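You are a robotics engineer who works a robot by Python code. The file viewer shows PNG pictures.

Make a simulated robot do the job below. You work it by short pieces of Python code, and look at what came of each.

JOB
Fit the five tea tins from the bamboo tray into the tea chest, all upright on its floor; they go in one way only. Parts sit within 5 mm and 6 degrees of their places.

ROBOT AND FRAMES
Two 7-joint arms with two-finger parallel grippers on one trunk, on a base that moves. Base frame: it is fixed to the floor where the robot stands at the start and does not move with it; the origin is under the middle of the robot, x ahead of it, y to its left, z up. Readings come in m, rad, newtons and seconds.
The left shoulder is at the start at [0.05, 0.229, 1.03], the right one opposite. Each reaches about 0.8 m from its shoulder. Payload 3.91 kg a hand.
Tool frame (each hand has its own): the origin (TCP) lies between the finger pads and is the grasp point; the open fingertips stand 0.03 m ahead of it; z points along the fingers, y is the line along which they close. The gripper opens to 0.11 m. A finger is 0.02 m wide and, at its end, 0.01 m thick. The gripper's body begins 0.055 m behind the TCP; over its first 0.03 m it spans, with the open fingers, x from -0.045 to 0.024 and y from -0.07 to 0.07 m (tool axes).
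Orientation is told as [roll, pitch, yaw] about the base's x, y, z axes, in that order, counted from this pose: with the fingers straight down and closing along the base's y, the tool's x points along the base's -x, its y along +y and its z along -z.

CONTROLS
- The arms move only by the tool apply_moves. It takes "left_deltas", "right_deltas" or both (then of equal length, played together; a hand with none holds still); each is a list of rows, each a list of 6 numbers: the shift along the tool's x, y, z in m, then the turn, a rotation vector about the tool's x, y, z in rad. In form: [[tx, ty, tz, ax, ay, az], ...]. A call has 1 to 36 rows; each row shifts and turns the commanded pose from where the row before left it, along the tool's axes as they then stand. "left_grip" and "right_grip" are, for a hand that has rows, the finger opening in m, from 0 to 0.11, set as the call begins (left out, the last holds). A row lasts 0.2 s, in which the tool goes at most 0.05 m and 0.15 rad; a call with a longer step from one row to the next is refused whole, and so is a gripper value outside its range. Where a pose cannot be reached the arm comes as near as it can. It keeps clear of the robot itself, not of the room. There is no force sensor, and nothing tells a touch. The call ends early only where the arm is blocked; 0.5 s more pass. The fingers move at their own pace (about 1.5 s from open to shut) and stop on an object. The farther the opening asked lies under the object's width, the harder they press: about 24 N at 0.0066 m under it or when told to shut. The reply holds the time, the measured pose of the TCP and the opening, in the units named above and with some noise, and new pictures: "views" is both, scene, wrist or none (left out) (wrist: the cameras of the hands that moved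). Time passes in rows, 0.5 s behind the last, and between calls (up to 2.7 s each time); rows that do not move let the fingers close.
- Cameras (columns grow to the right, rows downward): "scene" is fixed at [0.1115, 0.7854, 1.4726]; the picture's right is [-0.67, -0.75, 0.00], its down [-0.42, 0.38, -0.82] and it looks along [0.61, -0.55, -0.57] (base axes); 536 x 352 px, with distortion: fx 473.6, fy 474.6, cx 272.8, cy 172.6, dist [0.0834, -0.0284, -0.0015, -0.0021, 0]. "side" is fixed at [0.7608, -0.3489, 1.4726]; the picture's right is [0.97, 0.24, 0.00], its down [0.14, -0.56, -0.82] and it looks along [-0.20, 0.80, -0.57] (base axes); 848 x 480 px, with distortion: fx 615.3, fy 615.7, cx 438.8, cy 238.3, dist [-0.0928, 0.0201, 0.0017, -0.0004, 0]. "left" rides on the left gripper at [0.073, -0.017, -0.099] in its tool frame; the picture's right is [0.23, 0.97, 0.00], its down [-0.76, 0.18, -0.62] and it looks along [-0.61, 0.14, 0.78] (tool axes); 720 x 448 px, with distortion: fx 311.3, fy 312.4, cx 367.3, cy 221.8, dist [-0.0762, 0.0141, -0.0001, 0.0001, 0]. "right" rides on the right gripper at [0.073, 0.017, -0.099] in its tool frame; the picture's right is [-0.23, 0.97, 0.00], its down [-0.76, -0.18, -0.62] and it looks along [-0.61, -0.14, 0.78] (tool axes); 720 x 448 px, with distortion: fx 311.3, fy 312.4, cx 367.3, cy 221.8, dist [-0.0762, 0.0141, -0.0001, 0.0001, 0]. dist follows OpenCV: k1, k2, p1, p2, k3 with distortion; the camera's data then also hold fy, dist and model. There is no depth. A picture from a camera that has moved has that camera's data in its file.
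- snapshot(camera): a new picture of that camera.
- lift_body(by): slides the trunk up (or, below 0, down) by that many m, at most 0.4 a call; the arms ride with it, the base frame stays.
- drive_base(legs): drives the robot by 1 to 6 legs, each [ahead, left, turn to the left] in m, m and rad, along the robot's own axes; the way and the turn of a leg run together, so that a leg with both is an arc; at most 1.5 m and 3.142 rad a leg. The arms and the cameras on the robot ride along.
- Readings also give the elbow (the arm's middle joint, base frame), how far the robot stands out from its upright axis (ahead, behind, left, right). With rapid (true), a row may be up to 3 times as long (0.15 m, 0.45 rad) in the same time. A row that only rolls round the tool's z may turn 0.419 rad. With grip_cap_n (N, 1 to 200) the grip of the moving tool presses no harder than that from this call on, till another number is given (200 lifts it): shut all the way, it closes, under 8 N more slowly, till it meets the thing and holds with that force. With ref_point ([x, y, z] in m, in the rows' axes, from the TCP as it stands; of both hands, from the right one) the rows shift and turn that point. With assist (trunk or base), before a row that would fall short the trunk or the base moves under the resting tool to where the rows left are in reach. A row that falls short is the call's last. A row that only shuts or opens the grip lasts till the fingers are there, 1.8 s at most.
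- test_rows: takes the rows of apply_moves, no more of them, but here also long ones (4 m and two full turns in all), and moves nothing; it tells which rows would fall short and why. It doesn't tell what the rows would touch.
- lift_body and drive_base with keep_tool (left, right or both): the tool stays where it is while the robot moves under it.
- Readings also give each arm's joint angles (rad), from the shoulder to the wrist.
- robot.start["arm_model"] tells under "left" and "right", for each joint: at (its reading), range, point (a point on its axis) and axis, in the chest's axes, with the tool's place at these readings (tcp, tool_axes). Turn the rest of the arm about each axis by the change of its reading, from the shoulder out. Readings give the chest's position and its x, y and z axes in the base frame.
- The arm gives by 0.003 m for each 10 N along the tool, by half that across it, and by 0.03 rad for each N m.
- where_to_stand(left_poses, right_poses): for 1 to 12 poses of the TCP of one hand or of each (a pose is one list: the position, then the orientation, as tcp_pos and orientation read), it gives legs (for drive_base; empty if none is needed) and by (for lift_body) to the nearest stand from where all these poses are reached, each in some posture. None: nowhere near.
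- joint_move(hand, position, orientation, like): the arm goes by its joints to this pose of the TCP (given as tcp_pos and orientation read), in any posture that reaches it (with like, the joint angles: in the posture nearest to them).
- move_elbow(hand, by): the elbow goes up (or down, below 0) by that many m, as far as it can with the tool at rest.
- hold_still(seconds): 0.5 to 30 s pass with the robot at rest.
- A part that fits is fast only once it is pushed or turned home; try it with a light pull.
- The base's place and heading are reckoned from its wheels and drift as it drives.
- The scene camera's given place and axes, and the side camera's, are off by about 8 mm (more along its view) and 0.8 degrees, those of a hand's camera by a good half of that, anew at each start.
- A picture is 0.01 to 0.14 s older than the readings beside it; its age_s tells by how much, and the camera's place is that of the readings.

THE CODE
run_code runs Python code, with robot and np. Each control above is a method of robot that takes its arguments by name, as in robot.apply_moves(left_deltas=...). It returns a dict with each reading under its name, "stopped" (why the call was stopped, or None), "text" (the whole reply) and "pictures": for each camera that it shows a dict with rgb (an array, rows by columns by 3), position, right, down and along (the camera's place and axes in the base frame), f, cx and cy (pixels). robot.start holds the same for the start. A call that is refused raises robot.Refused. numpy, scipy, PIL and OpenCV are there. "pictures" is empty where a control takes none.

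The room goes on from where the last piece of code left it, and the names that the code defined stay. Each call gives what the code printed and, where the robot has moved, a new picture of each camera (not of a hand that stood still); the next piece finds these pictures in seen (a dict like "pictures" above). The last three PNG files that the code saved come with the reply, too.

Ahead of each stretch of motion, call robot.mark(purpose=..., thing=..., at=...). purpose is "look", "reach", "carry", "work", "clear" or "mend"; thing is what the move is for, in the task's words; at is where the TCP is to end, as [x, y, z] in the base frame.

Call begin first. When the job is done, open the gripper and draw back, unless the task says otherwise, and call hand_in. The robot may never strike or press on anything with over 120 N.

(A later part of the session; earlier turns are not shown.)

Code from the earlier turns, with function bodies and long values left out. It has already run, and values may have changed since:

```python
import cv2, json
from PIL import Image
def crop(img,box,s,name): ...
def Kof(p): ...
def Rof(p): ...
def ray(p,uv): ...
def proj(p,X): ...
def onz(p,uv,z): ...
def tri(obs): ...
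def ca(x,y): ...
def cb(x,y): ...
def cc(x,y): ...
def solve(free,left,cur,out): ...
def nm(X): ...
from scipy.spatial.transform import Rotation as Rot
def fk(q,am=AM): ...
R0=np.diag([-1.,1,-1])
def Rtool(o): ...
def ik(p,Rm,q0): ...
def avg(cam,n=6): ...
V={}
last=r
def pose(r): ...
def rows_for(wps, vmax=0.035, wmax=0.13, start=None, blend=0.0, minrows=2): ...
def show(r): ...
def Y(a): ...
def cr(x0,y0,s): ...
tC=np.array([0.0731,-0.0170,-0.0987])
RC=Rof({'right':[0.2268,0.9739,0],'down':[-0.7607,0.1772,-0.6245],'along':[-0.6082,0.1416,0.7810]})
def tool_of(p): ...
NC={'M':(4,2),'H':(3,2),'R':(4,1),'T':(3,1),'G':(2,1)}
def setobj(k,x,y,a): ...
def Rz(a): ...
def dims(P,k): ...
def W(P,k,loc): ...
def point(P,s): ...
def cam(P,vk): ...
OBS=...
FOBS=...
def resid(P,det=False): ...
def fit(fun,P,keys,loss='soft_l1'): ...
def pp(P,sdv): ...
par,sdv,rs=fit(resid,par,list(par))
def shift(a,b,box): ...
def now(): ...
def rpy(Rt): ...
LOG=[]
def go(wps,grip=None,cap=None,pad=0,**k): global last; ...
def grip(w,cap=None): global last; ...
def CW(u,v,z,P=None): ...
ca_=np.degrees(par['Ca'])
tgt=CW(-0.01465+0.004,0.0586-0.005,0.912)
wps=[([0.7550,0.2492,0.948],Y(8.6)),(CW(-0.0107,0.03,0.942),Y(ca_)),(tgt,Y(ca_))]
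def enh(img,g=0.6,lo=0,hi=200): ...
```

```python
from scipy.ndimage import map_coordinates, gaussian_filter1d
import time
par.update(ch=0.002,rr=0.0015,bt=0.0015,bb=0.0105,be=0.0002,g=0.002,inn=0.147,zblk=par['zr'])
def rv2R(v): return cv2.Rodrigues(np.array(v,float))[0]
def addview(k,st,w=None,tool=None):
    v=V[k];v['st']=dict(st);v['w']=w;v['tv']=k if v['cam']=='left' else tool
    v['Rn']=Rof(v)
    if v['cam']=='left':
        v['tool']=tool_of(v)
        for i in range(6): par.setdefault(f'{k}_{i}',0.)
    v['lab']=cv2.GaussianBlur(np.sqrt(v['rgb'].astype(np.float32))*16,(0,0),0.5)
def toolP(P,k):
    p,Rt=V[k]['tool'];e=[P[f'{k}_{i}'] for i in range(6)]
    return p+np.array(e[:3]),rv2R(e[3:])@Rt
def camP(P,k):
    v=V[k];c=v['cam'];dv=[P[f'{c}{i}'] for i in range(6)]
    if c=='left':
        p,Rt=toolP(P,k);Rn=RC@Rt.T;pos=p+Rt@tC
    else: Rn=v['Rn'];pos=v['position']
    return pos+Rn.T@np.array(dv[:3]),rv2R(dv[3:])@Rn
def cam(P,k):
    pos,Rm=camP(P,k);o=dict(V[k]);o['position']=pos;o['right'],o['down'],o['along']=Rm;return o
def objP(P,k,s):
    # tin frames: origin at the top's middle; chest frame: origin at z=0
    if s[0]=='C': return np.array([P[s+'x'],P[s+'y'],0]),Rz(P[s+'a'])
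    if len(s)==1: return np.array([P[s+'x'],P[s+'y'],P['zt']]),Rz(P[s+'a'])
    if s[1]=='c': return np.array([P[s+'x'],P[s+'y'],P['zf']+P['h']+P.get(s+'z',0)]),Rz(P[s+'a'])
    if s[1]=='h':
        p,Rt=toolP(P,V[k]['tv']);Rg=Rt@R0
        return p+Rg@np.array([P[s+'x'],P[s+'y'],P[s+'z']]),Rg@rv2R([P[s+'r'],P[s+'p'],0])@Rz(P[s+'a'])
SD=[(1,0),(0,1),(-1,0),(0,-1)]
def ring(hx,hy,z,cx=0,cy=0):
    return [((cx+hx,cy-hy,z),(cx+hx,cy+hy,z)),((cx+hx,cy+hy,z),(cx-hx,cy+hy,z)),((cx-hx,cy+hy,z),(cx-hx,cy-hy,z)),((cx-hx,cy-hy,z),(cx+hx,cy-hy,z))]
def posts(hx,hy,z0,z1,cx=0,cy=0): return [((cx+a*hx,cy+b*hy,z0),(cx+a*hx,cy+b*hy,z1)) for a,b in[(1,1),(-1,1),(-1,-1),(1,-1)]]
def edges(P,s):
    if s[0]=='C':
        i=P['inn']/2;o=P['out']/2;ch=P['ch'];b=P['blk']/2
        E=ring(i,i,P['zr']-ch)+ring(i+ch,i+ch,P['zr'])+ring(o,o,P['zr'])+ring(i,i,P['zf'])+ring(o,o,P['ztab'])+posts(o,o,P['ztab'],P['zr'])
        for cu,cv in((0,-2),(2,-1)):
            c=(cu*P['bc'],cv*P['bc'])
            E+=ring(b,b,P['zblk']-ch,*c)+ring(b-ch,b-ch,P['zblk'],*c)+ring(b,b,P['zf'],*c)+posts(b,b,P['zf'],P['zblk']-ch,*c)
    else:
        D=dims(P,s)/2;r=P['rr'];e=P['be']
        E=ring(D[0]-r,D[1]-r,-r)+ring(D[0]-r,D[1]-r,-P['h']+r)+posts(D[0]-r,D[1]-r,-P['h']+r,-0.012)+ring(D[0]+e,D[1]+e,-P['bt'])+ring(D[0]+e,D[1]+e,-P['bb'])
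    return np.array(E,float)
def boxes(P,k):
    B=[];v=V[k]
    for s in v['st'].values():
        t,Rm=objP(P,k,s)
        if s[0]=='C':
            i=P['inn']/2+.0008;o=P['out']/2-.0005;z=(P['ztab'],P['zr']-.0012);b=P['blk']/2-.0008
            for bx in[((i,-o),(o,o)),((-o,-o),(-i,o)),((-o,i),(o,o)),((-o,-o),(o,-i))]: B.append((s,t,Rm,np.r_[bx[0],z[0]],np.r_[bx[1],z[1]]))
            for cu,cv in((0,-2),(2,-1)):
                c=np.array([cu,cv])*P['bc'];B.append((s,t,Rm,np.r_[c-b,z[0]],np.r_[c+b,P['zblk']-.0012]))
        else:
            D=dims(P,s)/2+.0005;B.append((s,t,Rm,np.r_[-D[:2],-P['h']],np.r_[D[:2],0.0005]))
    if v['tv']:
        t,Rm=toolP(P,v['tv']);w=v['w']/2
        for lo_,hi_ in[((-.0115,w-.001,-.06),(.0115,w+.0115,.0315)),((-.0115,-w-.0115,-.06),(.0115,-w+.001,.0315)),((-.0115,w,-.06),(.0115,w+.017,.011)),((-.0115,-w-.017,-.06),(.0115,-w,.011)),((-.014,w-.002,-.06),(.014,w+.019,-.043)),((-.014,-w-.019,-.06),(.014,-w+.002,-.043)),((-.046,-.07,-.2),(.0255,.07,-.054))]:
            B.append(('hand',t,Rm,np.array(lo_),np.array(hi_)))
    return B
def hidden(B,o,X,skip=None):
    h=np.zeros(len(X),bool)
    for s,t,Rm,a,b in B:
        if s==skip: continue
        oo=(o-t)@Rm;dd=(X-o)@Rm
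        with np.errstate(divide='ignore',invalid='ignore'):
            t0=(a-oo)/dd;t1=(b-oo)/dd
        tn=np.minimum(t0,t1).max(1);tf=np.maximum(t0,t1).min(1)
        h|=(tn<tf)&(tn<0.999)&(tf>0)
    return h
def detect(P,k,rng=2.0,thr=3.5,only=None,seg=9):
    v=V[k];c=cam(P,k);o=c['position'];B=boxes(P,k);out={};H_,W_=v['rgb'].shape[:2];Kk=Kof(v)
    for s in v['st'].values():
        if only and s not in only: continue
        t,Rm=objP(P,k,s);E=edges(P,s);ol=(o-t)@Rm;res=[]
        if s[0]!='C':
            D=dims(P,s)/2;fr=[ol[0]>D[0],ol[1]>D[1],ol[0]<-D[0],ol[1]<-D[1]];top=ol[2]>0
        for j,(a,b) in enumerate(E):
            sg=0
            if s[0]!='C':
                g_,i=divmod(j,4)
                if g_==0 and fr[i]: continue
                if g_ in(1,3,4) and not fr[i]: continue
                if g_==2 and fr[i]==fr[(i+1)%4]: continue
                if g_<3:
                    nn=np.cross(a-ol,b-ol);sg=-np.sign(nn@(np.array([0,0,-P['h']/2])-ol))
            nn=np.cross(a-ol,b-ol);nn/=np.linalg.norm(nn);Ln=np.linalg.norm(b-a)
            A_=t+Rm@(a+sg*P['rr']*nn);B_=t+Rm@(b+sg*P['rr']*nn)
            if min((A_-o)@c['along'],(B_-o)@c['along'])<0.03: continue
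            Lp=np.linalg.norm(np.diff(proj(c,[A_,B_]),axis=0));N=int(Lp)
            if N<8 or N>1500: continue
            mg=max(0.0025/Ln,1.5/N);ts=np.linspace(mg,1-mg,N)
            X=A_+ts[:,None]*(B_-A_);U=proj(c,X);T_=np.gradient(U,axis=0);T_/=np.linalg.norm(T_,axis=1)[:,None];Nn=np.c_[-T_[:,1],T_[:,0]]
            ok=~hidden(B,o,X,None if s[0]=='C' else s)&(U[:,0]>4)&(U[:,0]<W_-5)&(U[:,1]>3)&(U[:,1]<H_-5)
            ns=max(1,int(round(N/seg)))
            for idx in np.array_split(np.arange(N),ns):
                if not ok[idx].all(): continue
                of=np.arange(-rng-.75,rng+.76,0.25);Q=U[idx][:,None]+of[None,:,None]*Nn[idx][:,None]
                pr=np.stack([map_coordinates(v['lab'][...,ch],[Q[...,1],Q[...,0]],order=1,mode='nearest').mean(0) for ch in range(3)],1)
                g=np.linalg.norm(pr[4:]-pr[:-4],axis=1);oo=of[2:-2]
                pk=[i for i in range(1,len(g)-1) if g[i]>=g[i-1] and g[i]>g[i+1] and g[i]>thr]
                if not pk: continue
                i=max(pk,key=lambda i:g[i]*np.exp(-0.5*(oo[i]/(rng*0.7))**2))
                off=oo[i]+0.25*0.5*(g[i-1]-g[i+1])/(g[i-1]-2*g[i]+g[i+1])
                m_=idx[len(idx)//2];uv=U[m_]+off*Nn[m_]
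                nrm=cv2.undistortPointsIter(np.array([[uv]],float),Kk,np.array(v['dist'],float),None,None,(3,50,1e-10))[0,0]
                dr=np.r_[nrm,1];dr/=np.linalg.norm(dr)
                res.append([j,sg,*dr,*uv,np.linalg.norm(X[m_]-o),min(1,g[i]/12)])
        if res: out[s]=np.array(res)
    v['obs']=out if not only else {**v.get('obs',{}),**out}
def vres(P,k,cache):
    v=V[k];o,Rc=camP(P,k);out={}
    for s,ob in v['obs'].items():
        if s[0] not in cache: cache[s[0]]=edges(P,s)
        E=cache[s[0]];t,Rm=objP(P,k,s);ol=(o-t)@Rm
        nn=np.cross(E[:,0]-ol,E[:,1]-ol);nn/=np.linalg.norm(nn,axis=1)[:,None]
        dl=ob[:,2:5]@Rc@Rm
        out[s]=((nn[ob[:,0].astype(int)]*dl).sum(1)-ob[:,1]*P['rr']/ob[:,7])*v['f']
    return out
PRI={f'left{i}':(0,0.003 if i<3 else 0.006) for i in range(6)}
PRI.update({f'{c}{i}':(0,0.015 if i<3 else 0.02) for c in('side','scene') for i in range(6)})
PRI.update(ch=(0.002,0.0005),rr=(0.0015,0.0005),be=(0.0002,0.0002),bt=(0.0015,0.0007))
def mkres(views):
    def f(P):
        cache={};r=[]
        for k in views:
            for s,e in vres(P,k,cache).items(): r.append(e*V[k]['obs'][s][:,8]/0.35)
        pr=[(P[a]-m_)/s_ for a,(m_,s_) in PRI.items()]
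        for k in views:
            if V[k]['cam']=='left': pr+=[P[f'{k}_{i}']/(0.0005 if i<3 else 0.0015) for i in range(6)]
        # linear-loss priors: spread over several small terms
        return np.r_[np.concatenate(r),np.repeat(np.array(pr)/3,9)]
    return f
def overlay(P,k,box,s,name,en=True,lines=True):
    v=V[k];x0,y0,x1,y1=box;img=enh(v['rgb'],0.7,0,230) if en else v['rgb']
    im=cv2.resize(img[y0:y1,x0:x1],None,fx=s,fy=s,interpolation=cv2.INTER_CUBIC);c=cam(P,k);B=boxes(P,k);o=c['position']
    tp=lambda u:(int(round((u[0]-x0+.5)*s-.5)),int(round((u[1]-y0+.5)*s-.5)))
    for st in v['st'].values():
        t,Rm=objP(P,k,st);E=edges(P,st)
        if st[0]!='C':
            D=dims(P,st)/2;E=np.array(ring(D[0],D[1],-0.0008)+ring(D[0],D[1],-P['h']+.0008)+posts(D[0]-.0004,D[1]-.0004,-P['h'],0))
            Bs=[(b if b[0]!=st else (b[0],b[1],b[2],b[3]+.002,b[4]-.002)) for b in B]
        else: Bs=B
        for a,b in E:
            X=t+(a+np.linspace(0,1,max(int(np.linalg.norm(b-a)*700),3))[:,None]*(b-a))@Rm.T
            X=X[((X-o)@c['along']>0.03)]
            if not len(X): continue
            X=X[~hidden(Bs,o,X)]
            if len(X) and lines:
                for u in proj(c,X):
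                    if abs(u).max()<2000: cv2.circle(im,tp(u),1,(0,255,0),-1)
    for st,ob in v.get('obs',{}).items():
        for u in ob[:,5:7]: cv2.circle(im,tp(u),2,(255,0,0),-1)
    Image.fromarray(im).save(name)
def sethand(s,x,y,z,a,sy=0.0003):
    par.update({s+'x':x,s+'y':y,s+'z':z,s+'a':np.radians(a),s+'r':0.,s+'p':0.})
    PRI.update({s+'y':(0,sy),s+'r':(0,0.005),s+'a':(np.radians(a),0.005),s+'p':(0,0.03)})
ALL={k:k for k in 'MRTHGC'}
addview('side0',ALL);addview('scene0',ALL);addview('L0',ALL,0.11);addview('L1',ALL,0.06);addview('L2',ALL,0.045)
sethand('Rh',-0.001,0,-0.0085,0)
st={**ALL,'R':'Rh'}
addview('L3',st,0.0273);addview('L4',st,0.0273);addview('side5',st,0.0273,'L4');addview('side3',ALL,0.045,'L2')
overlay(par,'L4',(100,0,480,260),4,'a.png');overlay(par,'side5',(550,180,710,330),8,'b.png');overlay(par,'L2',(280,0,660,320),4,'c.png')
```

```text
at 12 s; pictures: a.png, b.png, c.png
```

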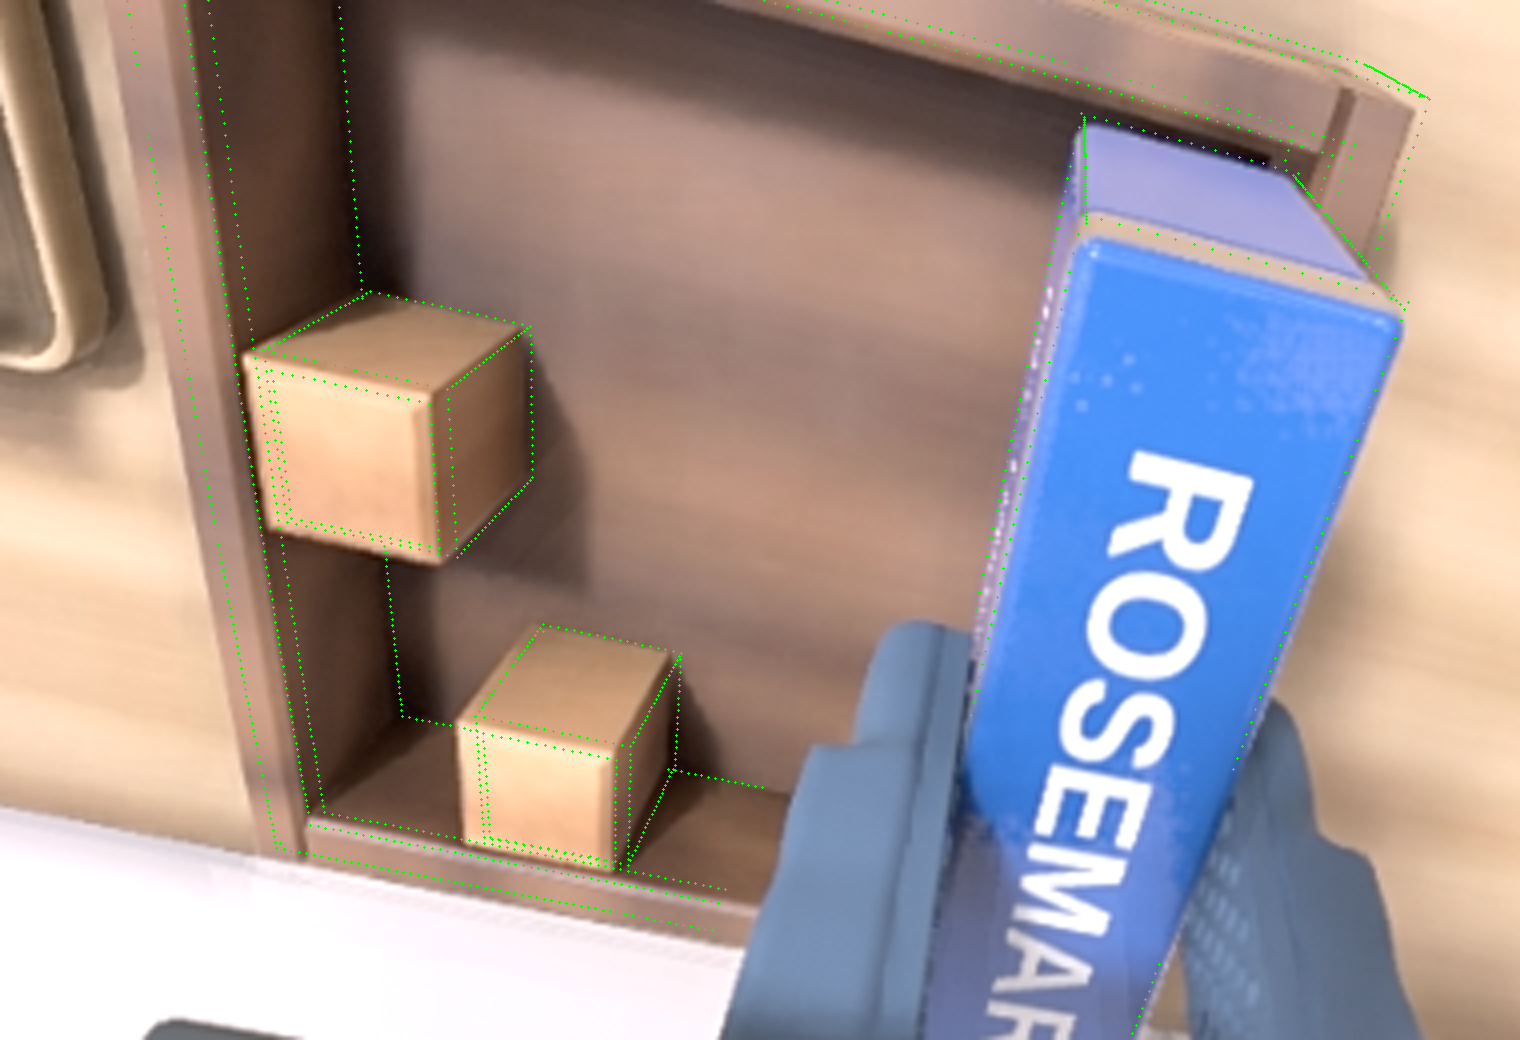

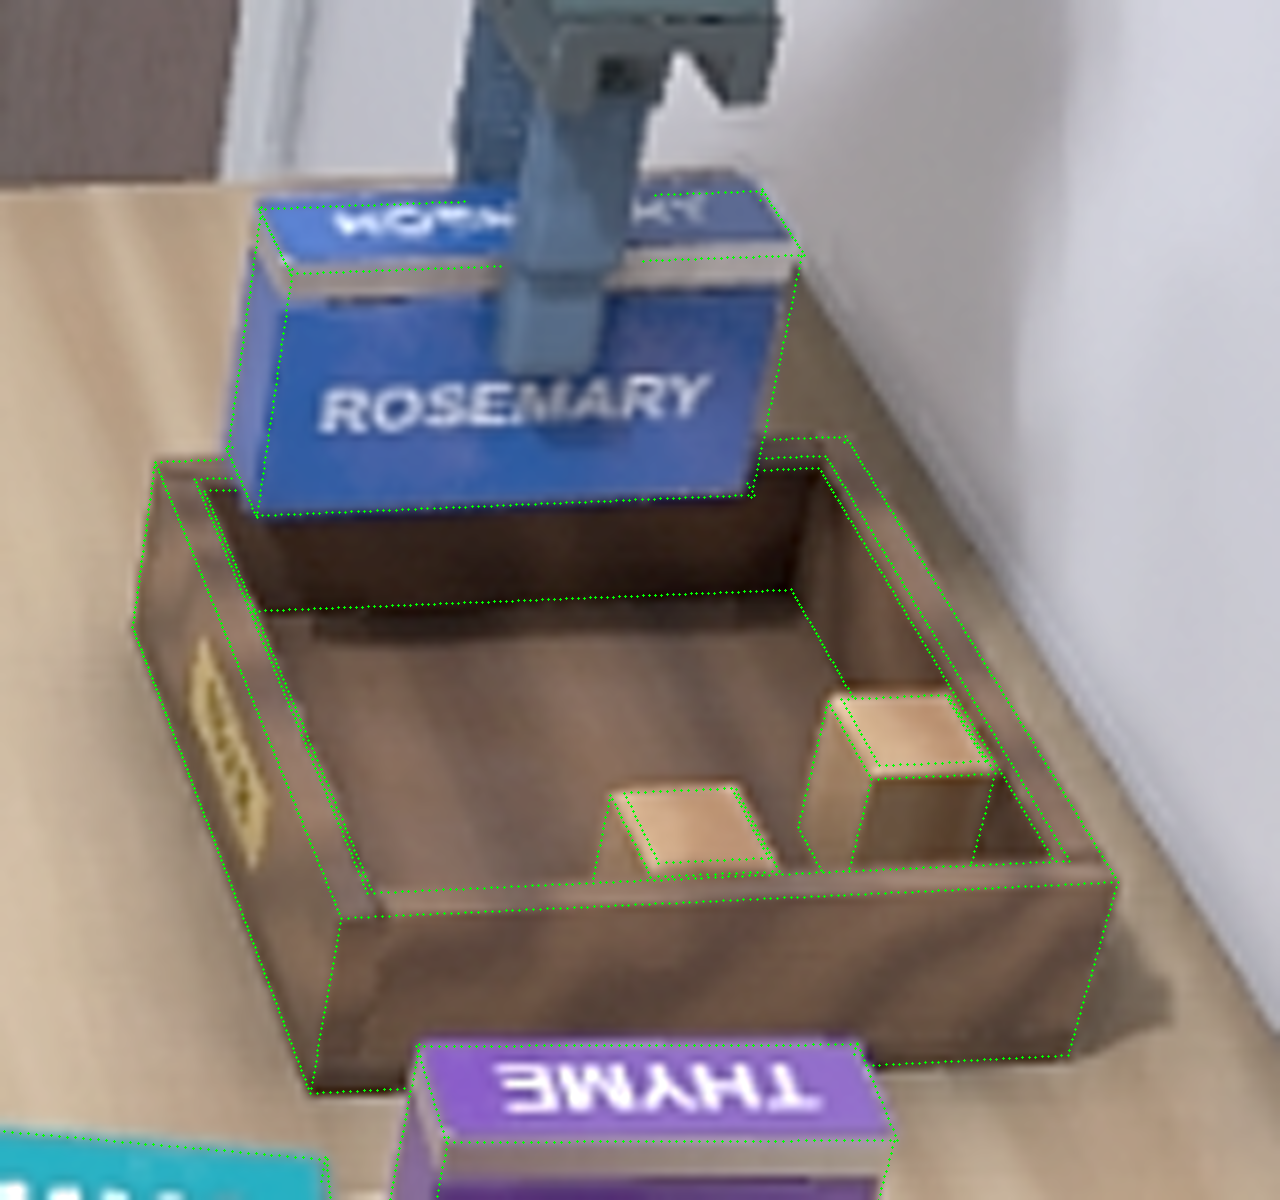

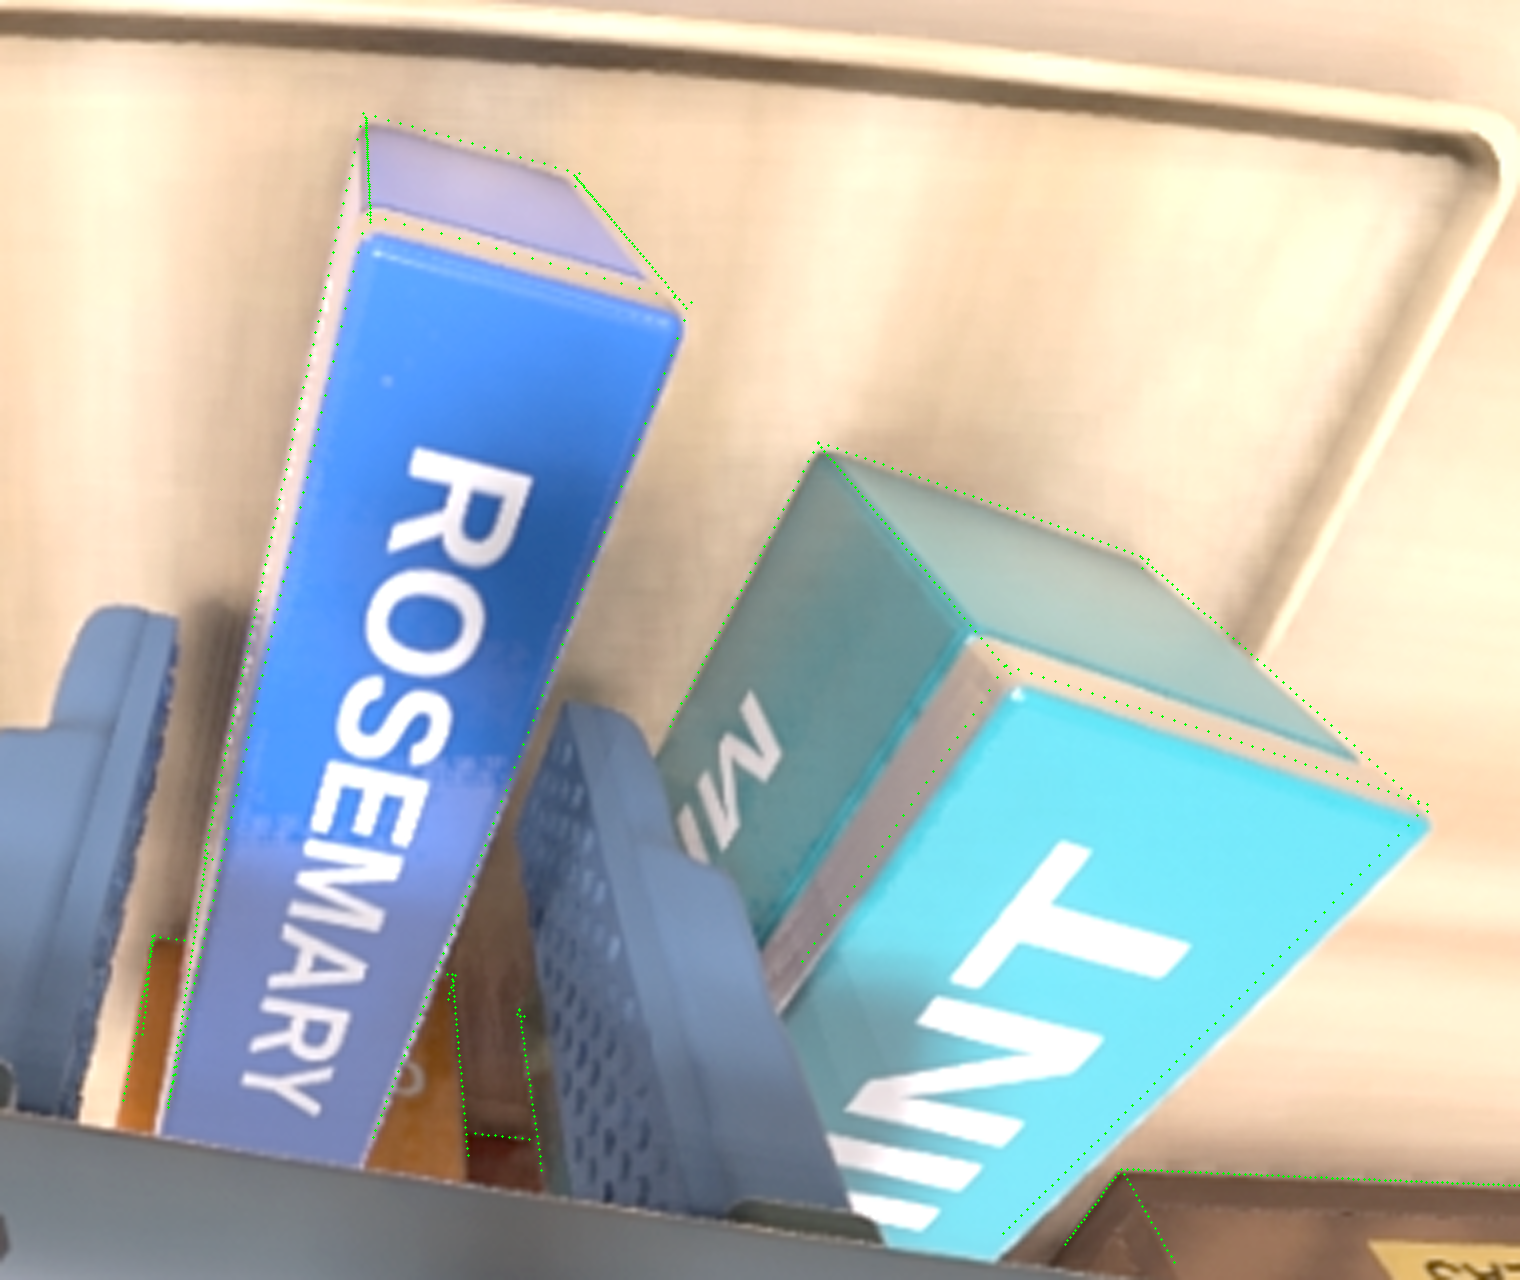

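```python
def point2(P,k,s):
    n_,sx,sy,lev=s
    if n_[0] in NC:
        st=V[k]['st'][n_];t,Rm=objP(P,k,st);D=dims(P,n_)/2-0.0004
        return t+Rm@np.array([sx*D[0],sy*D[1],-0.001 if lev=='t' else -P['h']+.0005])
    X=point(P,s)
    if lev=='t' and n_!='Co': X=X-[0,0,P['ch']]
    return X
c4b=cr(110,0,6);c4a=cr(320,0,10);cL2=cr(280,0,4);c5=cr(550,180,8)
O2=[o for o in OBS if not(o[0]=='scene0' and o[1]==('Co',-1,1,'t'))]
O2+=[('L4',s,c4b(*u)) for s,u in [(('b1',-1,-1,'t'),(304,532)),(('b1',-1,1,'t'),(585,590)),(('b1',1,1,'t'),(603,847)),(('b1',-1,-1,'b'),(487,437)),(('b1',-1,1,'b'),(720,492)),(('b2',-1,-1,'t'),(624,1078)),(('b2',-1,1,'t'),(860,1129)),(('b2',1,1,'t'),(862,1308)),(('b2',-1,-1,'b'),(738,936)),(('b2',-1,1,'b'),(946,978)),(('Ci',1,-1,'t'),(402,1222)),(('Co',1,-1,'t'),(329,1282)),(('Ci',1,-1,'b'),(533,1078))]]
O2+=[('L4',s,c4a(*u)) for s,u in [(('Co',-1,1,'t'),(1338,275)),(('Co',-1,1,'b'),(1180,182)),(('Ci',-1,1,'t'),(1075,430)),(('R',-1,-1,'t'),(505,595)),(('R',-1,1,'t'),(1308,795)),(('R',-1,-1,'b'),(505,312)),(('R',-1,1,'b'),(1020,440))]]
O2+=[('L3',s,c4a(*u)) for s,u in [(('R',-1,-1,'t'),(505,595)),(('R',-1,1,'t'),(1308,795)),(('R',-1,-1,'b'),(505,312)),(('R',-1,1,'b'),(1020,440))]]
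O2+=[('L2',s,cL2(*u)) for s,u in [(('R',-1,-1,'t'),(362,232)),(('R',-1,1,'t'),(684,316)),(('R',-1,-1,'b'),(363,124)),(('R',-1,1,'b'),(568,176)),(('M',-1,-1,'t'),(1010,683)),(('M',-1,1,'t'),(1433,822)),(('M',-1,-1,'b'),(820,450)),(('M',-1,1,'b'),(1135,558))]]
O2+=[('side5',s,c5(*u)) for s,u in [(('R',-1,-1,'t'),(280,266)),(('R',-1,1,'t'),(257,201)),(('R',1,-1,'t'),(796,241)),(('R',1,-1,'b'),(745,495)),(('R',-1,-1,'b'),(250,514))]]
LV=['L0','L1','L2','L3','L4']
def resid2(P):
    C={k:cam(P,k) for k in {o[0] for o in O2}}
    r=[proj(C[v],point2(P,v,s))[0]-uv for v,s,uv in O2]
    f=[]
    for v,x,uv in FOBS:
        p,Rt=toolP(P,v);f.append(proj(C[v],p+Rt@np.array(x))[0]-uv)
    pr=[(P[a]-m_)/s_ for a,(m_,s_) in PRI.items()]+[P[f'{k}_{i}']/(0.0005 if i<3 else 0.0015) for k in LV for i in range(6)]
    return np.r_[np.ravel(r)/0.4,np.ravel(f)/1.5,np.repeat(np.array(pr)/3,9)]
t0=time.time()
keys=[k for k in par if k not in('ch','rr','bt','bb','be')]
par,sdv,rs=fit(resid2,par,keys);print(time.time()-t0)
def pp(P,sdv):
    ang=lambda k:(k[-1] in 'arp' and k[0] in 'MRTHGC') or (k[-1] in '345' and len(k)>3)
    print('; '.join((f'{k} {np.degrees(P[k]):.2f}°±{np.degrees(sdv[k]):.2f}' if ang(k) else f'{k} {P[k]*1000:.1f}±{sdv[k]*1000:.1f}') for k in sdv))
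pp(par,sdv)
VS=['side0','scene0','L0','L1','L2','L3','L4','side5']
for it,rg in enumerate((2,1.25)):
    for k in VS: detect(par,k,rng=rg,only=['Rh'] if k=='side5' else None)
    par,sdv,rs=fit(mkres(VS),par,list(par));print(time.time()-t0)
pp(par,sdv)
for k in VS: print(k,{s:(len(e),round(float(np.median(abs(e))),2)) for s,e in vres(par,k,{}).items()})
overlay(par,'L4',(100,0,480,260),4,'a.png');overlay(par,'side5',(550,180,710,330),8,'b.png');overlay(par,'L0',(280,0,720,220),4,'c.png')
```

```text
19.3267605304718
left0 -0.0±0.3; left1 -3.6±0.5; left2 -2.1±0.8; left3 0.25°±0.09; left4 0.33°±0.09; left5 0.21°±0.09; side0 3.2±2.0; side1 2.9±2.0; side2 9.1±2.2; side3 -0.54°±0.11; side4 -0.19°±0.12; side5 -0.62°±0.10; scene0 -17.8±4.3; scene1 0.2±4.2; scene2 12.0±2.1; scene3 0.25°±0.23; scene4 -0.15°±0.24; scene5 -0.30°±0.11; c 29.2±0.1; g 2.1±0.2; zt 848.6±0.9; h 66.8±0.4; zr 826.6±0.9; ztab 778.7±1.0; zf 788.1±1.0; zblk 826.9±0.9; inn 145.1±0.4; out 165.7±0.4; blk 27.8±0.1; bc 28.9±0.1; Mx 767.2±0.5; My 333.6±0.4; Ma 5.05°±0.16; Rx 754.3±0.5; Ry 248.9±0.4; Ra 8.26°±0.17; Tx 882.4±0.6; Ty 399.1±0.5; Ta 12.65°±0.26; Hx 893.3±0.7; Hy 305.3±0.5; Ha 102.79°±0.25; Gx 841.3±0.6; Gy 270.6±0.4; Ga 101.82°±0.35; Cx 880.3±0.7; Cy 567.8±0.6; Ca 16.36°±0.11; L0_0 0.5±0.4; L0_1 -0.2±0.4; L0_2 0.1±0.4; L0_3 -0.04°±0.07; L0_4 0.01°±0.07; L0_5 -0.03°±0.06; L1_0 -0.0±0.3; L1_1 0.0±0.4; L1_2 0.5±0.4; L1_3 0.05°±0.07; L1_4 0.00°±0.08; L1_5 -0.00°±0.06; L2_0 -0.5±0.3; L2_1 0.2±0.4; L2_2 -0.4±0.4; L2_3 -0.02°±0.08; L2_4 0.00°±0.08; L2_5 -0.06°±0.08; Rhx -0.5±0.5; Rhy 0.2±0.2; Rhz -6.4±1.0; Rha 0.27°±0.19; Rhr -0.22°±0.15; Rhp 0.18°±0.17; L3_0 0.0±0.5; L3_1 0.0±0.5; L3_2 0.0±0.5; L3_3 0.00°±0.09; L3_4 0.00°±0.09; L3_5 -0.00°±0.09; L4_0 -0.0±0.5; L4_1 -0.1±0.5; L4_2 -0.2±0.4; L4_3 -0.04°±0.08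; L4_4 -0.00°±0.08; L4_5 0.11°±0.08
25.47717547416687
28.888603448867798
left0 0.4±0.4; left1 -2.3±2.0; left2 -2.7±2.4; left3 0.09°±0.05; left4 0.36°±0.07; left5 0.31°±0.08; side0 2.9±1.5; side1 0.3±2.7; side2 9.2±2.3; side3 -0.45°±0.06; side4 -0.22°±0.09; side5 -0.59°±0.07; scene0 -18.3±2.5; scene1 5.5±3.2; scene2 11.6±2.3; scene3 -0.09°±0.11; scene4 -0.19°±0.14; scene5 -0.38°±0.07; c 29.2±0.1; g 1.8±0.1; zt 850.2±3.1; h 68.3±0.2; zr 827.6±3.1; ztab 778.1±3.1; zf 788.3±3.1; zblk 827.8±3.1; inn 146.0±0.3; out 165.9±0.3; blk 28.0±0.1; bc 28.9±0.1; Mx 767.4±0.6; My 333.7±0.4; Ma 4.78°±0.10; Rx 754.6±0.6; Ry 249.2±0.4; Ra 8.18°±0.10; Tx 882.1±0.7; Ty 399.6±0.4; Ta 12.52°±0.22; Hx 892.8±0.7; Hy 305.4±0.4; Ha 102.74°±0.20; Gx 841.4±0.7; Gy 271.0±0.4; Ga 102.12°±0.28; Cx 880.4±0.7; Cy 567.9±0.5; Ca 16.49°±0.09; ch 1.8±0.0; rr 2.4±0.2; bt 1.2±0.1; bb 11.7±0.1; be -0.3±0.1; L0_0 0.8±0.4; L0_1 -0.2±0.5; L0_2 -0.3±0.4; L0_3 -0.02°±0.06; L0_4 -0.15°±0.07; L0_5 -0.02°±0.05; L1_0 0.3±0.3; L1_1 0.1±0.3; L1_2 1.2±0.3; L1_3 -0.05°±0.05; L1_4 0.02°±0.06; L1_5 -0.01°±0.04; L2_0 -0.4±0.3; L2_1 0.1±0.3; L2_2 -0.4±0.3; L2_3 -0.02°±0.05; L2_4 0.03°±0.06; L2_5 -0.02°±0.05; Rhx -0.5±0.6; Rhy 0.3±0.3; Rhz -4.2±3.1; Rha 0.05°±0.11; Rhr 0.09°±0.08; Rhp 0.05°±0.08; L3_0 -0.7±0.3; L3_1 -0.2±0.3; L3_2 0.4±0.3; L3_3 0.02°±0.05; L3_4 0.02°±0.06; L3_5 -0.04°±0.05; L4_0 -0.0±0.5; L4_1 0.2±0.5; L4_2 -0.7±0.3; L4_3 -0.08°±0.07; L4_4 -0.03°±0.06; L4_5 0.12°±0.06
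side0 {'M': (39, 0.15), 'R': (49, 0.15), 'T': (28, 0.15), 'H': (37, 0.25), 'G': (26, 0.29), 'C': (139, 0.17)}
scene0 {'M': (33, 0.22), 'R': (24, 0.13), 'T': (20, 0.17), 'H': (16, 0.14), 'G': (9, 0.27), 'C': (145, 0.19)}
L0 {'M': (43, 0.33), 'R': (57, 0.17), 'T': (43, 0.18), 'H': (42, 0.23), 'G': (28, 0.32), 'C': (147, 0.13)}
L1 {'M': (70, 0.11), 'R': (89, 0.51), 'H': (23, 0.11), 'G': (38, 0.21), 'C': (103, 0.13)}
L2 {'M': (79, 0.09), 'R': (124, 0.42), 'G': (8, 0.21), 'C': (39, 0.1)}
L3 {'M': (82, 0.06), 'Rh': (72, 0.16), 'C': (38, 0.12)}
L4 {'Rh': (72, 0.15), 'T': (18, 0.09), 'C': (266, 0.21)}
side5 {'Rh': (27, 0.15)}
at 12 s; pictures: a.png, b.png, c.png
```

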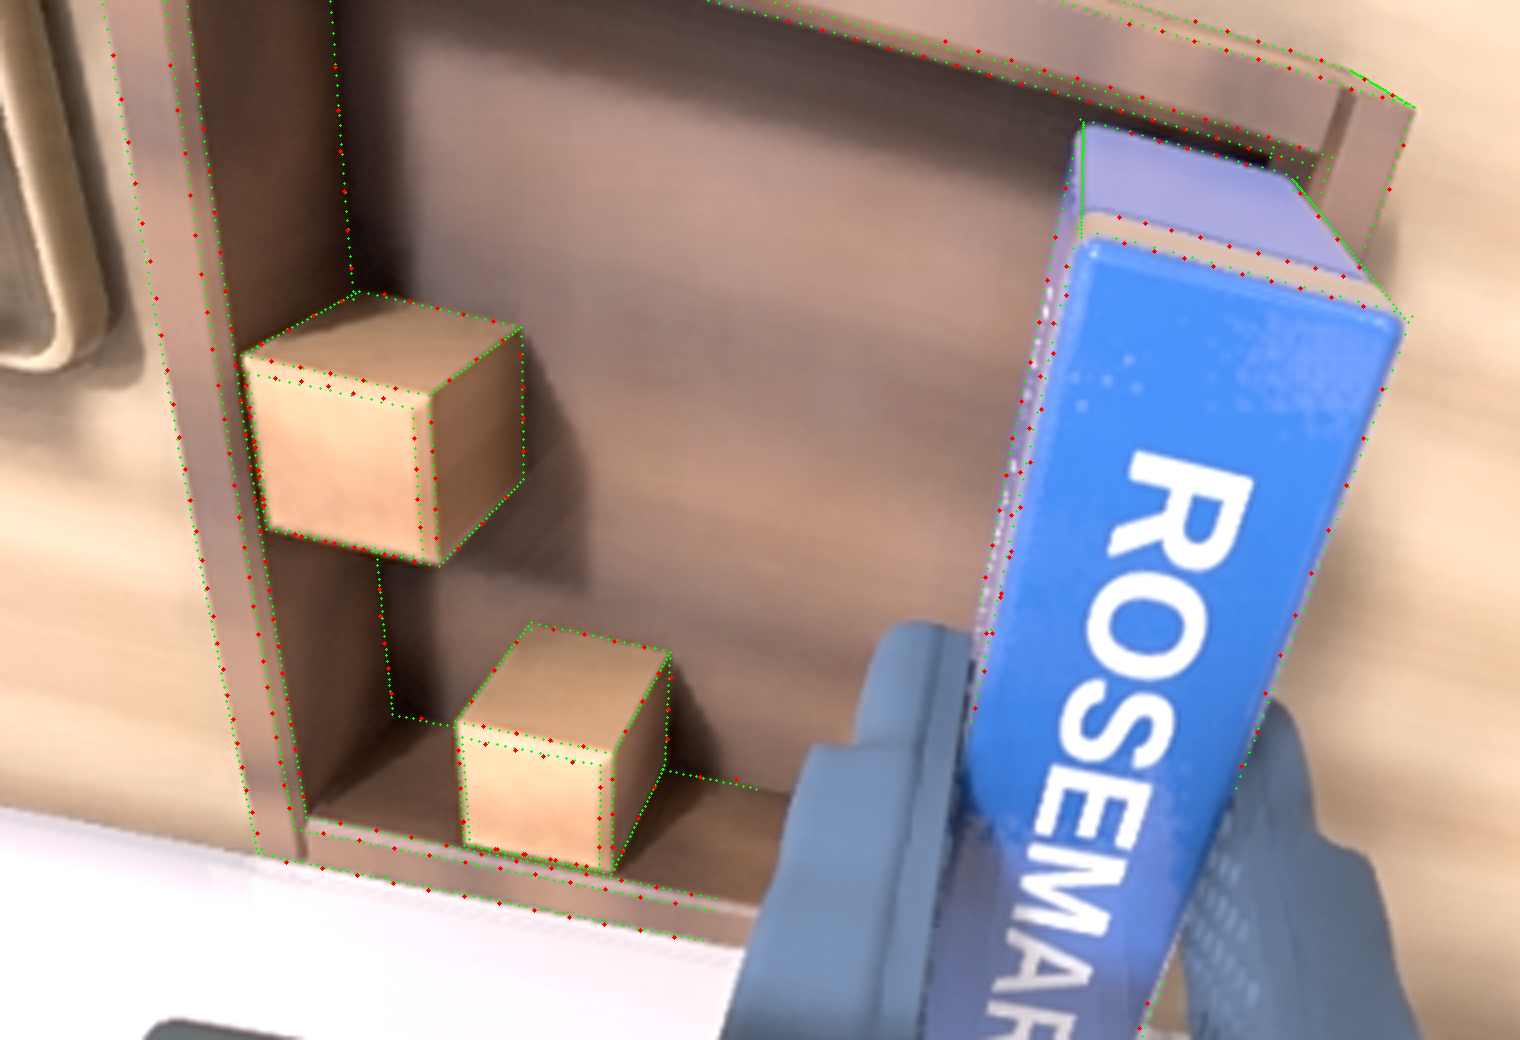

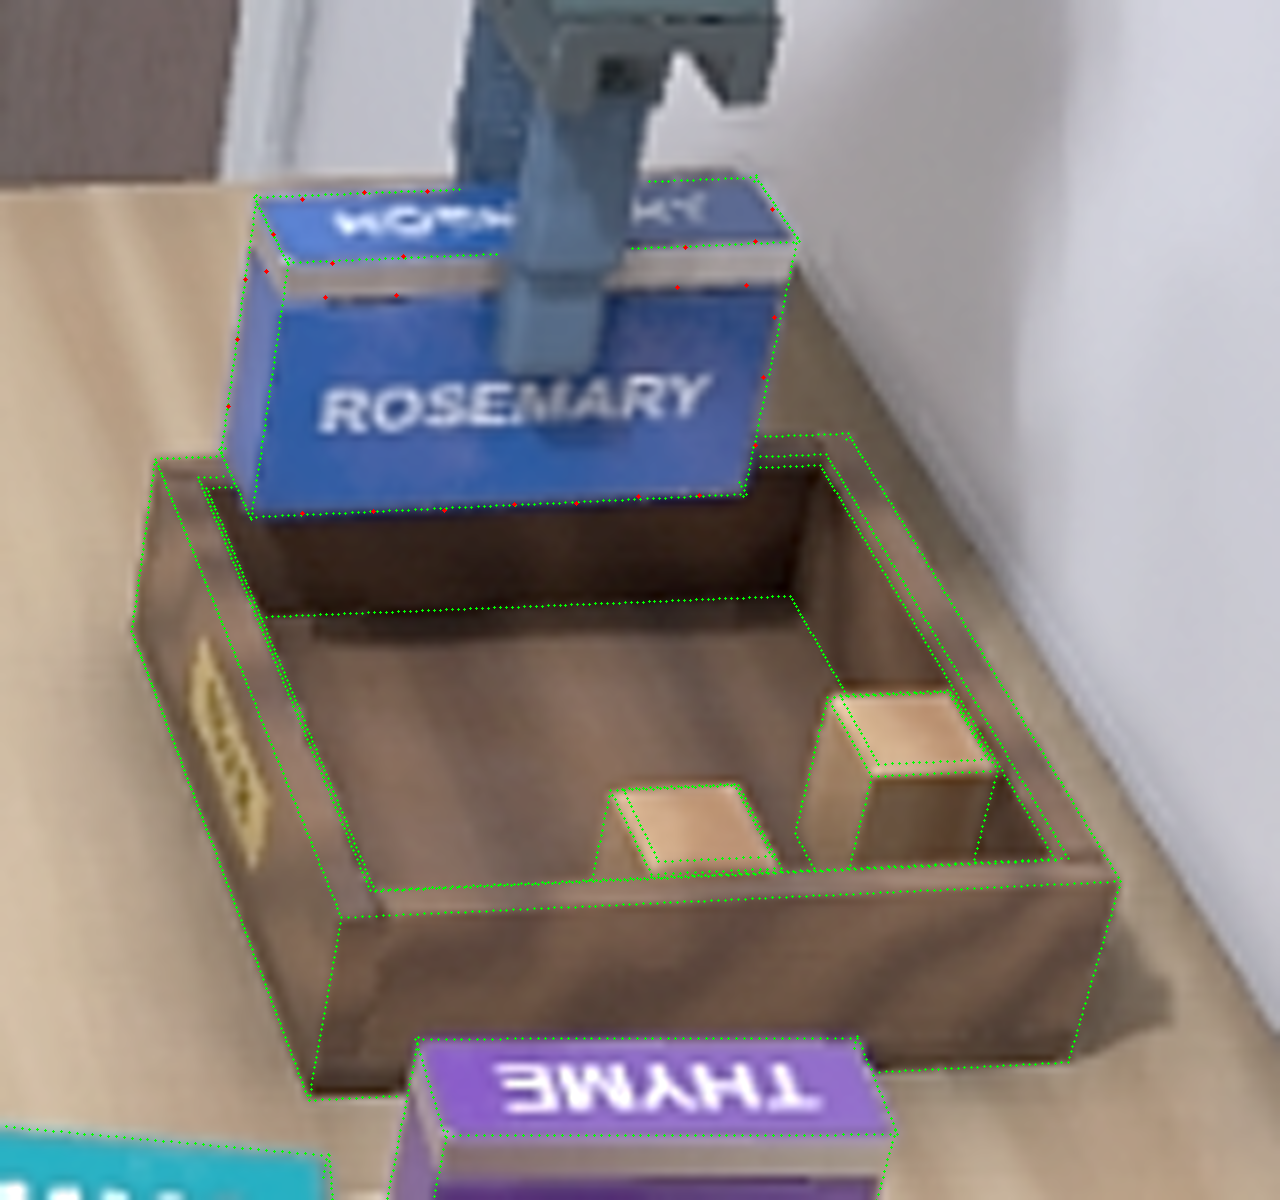

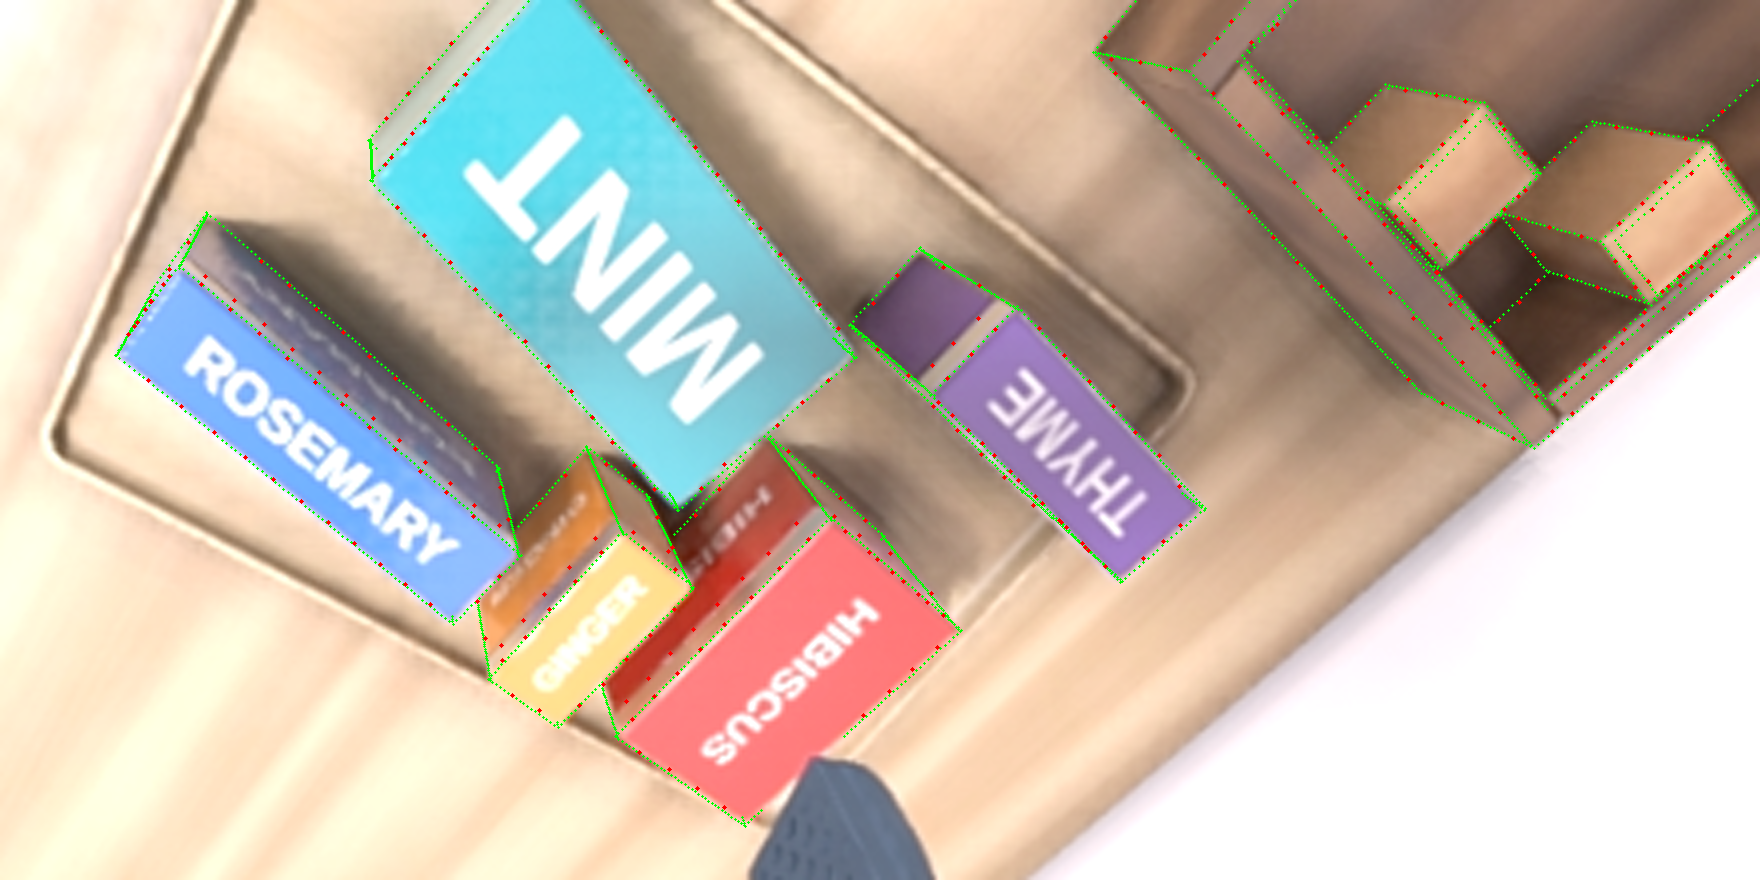

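```python
PRI['left1']=(-0.0036,0.0005);PRI['left2']=(-0.0021,0.0008)
par,sdv,rs=fit(mkres(VS),par,list(par))
pp(par,{k:sdv[k] for k in sdv if k[0]!='L'})
def rel(k,s,P=None):
    P=P or par;t,Rm=objP(P,k,s);tc,Rc=objP(P,k,V[k]['st']['C'])
    b=Rc.T@(t+Rm@[0,0,-P['h']]-tc);tp=Rc.T@(t-tc);e=np.degrees(Rot.from_matrix(Rc.T@Rm).as_euler('ZYX'))
    Q=Rc.T@Rm
    print(f'{s}: bottom u {b[0]*1e3:.2f} v {b[1]*1e3:.2f} above floor {(b[2]-P["zf"])*1e3:.2f} | top u {tp[0]*1e3:.2f} v {tp[1]*1e3:.2f} | yaw {e[0]:.2f} lean u {np.degrees(Q[0,2]):.2f} v {np.degrees(Q[1,2]):.2f}')
def tool_for(k,s,u,v,hgt,yaw,P=None):
    # tool pose which puts the held tin's bottom middle at (u,v) mm, hgt mm over the floor, upright
    P=P or par;t,Rm=objP(P,k,s);tc,Rc=objP(P,k,V[k]['st']['C']);p,Rt=toolP(P,k)
    Rd=Rc@Rz(np.radians(yaw));td=tc+Rc@np.array([u/1e3,v/1e3,P['zf']+P['h']+hgt/1e3]);D=Rd@Rm.T
    return td+D@(p-t),np.radians(rpy(D@Rt))
def go(wps,grip=None,cap=None,pad=0,start=None,**k):
    global last
    rows=rows_for(wps,start=start or now(),**k)+[[0.]*6]*pad
    kw={}
    if grip is not None: kw['left_grip']=grip
    if cap is not None: kw['grip_cap_n']=cap
    last=robot.apply_moves(left_deltas=rows,**kw);print(len(rows),'rows');show(last)
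    p,Rt=now();LOG.append((pose(last),(p,Rt)))
    print(' cam-tool',np.round(p,4),np.round(rpy(Rt),2),'err mm',np.round((p-wps[-1][0])*1000,1),'deg',np.round(rpy(Rt)-np.degrees(wps[-1][1]),2))
    if last['stopped']: print(last['text'])
    return last
rel('L4','Rh')
wps=[tool_for('L4','Rh',-12,55.5,42,0),tool_for('L4','Rh',-13,56.5,8,0)];print(wps)
go(wps,start=toolP(par,'L4'),vmax=0.012)
def look(n_,st,w=None,side=True):
    w=w if w is not None else last['left_width']
    V['L%d'%n_]=avg('left');addview('L%d'%n_,st,w)
    if side:
        V['S%d'%n_]=avg('side');addview('S%d'%n_,st,w,'L%d'%n_)
look(5,st)
overlay(par,'L5',(40,0,480,300),3.5,'a.png');overlay(par,'S5',(550,180,710,330),8,'b.png')
```

```text
left0 0.4±0.3; left1 -3.5±0.4; left2 -1.9±0.7; left3 0.10°±0.05; left4 0.37°±0.07; left5 0.31°±0.08; side0 2.5±1.4; side1 1.4±1.1; side2 10.1±1.6; side3 -0.45°±0.06; side4 -0.22°±0.09; side5 -0.59°±0.07; scene0 -18.1±2.5; scene1 6.7±2.1; scene2 12.3±1.6; scene3 -0.09°±0.11; scene4 -0.20°±0.14; scene5 -0.38°±0.06; c 29.2±0.1; g 1.8±0.1; zt 848.8±0.8; h 68.3±0.2; zr 826.2±0.8; ztab 776.7±0.8; zf 787.0±0.8; zblk 826.4±0.8; inn 146.0±0.3; out 165.9±0.3; blk 28.0±0.1; bc 28.9±0.1; Mx 767.0±0.5; My 333.7±0.4; Ma 4.77°±0.10; Rx 754.3±0.5; Ry 249.1±0.4; Ra 8.17°±0.10; Tx 881.8±0.6; Ty 399.5±0.4; Ta 12.51°±0.22; Hx 892.5±0.6; Hy 305.4±0.4; Ha 102.74°±0.20; Gx 841.1±0.6; Gy 271.0±0.4; Ga 102.11°±0.28; Cx 880.1±0.6; Cy 567.9±0.5; Ca 16.48°±0.09; ch 1.8±0.0; rr 2.4±0.2; bt 1.2±0.1; bb 11.7±0.1; be -0.3±0.1; Rhx -0.9±0.5; Rhy 0.3±0.3; Rhz -5.5±0.7; Rha 0.05°±0.11; Rhr 0.09°±0.08; Rhp 0.05°±0.08
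Rh: bottom u -15.04 v 56.15 above floor 50.30 | top u -15.18 v 56.53 | yaw 0.71 lean u -0.12 v 0.32
[(array([0.85379878, 0.61768721, 0.90274948]), array([-0.00152328, -0.00079987,  0.28680045])), (array([0.85255618, 0.61836244, 0.86874948]), array([-0.00152328, -0.00079987,  0.28680045]))]
5 rows
t 13.5 stopped None pos [0.854, 0.6179, 0.8697] ori deg [ 0.17 -0.06 16.16] w 0.0273 
 q [0.852, 2.173, -1.36, 1.375, 2.044, -1.276, 0.417] elbow [0.566, 0.6388, 1.1401] chest [0.1971, 0.3004, 1.0303] base [0.193, 0.3001, -0.96]
 cam-tool [0.853  0.619  0.8685] [ 0.13  0.08 16.18] err mm [ 0.4  0.6 -0.2] deg [ 0.22  0.13 -0.26]
at 13 s; pictures: scene, left, side, a.png, b.png
```

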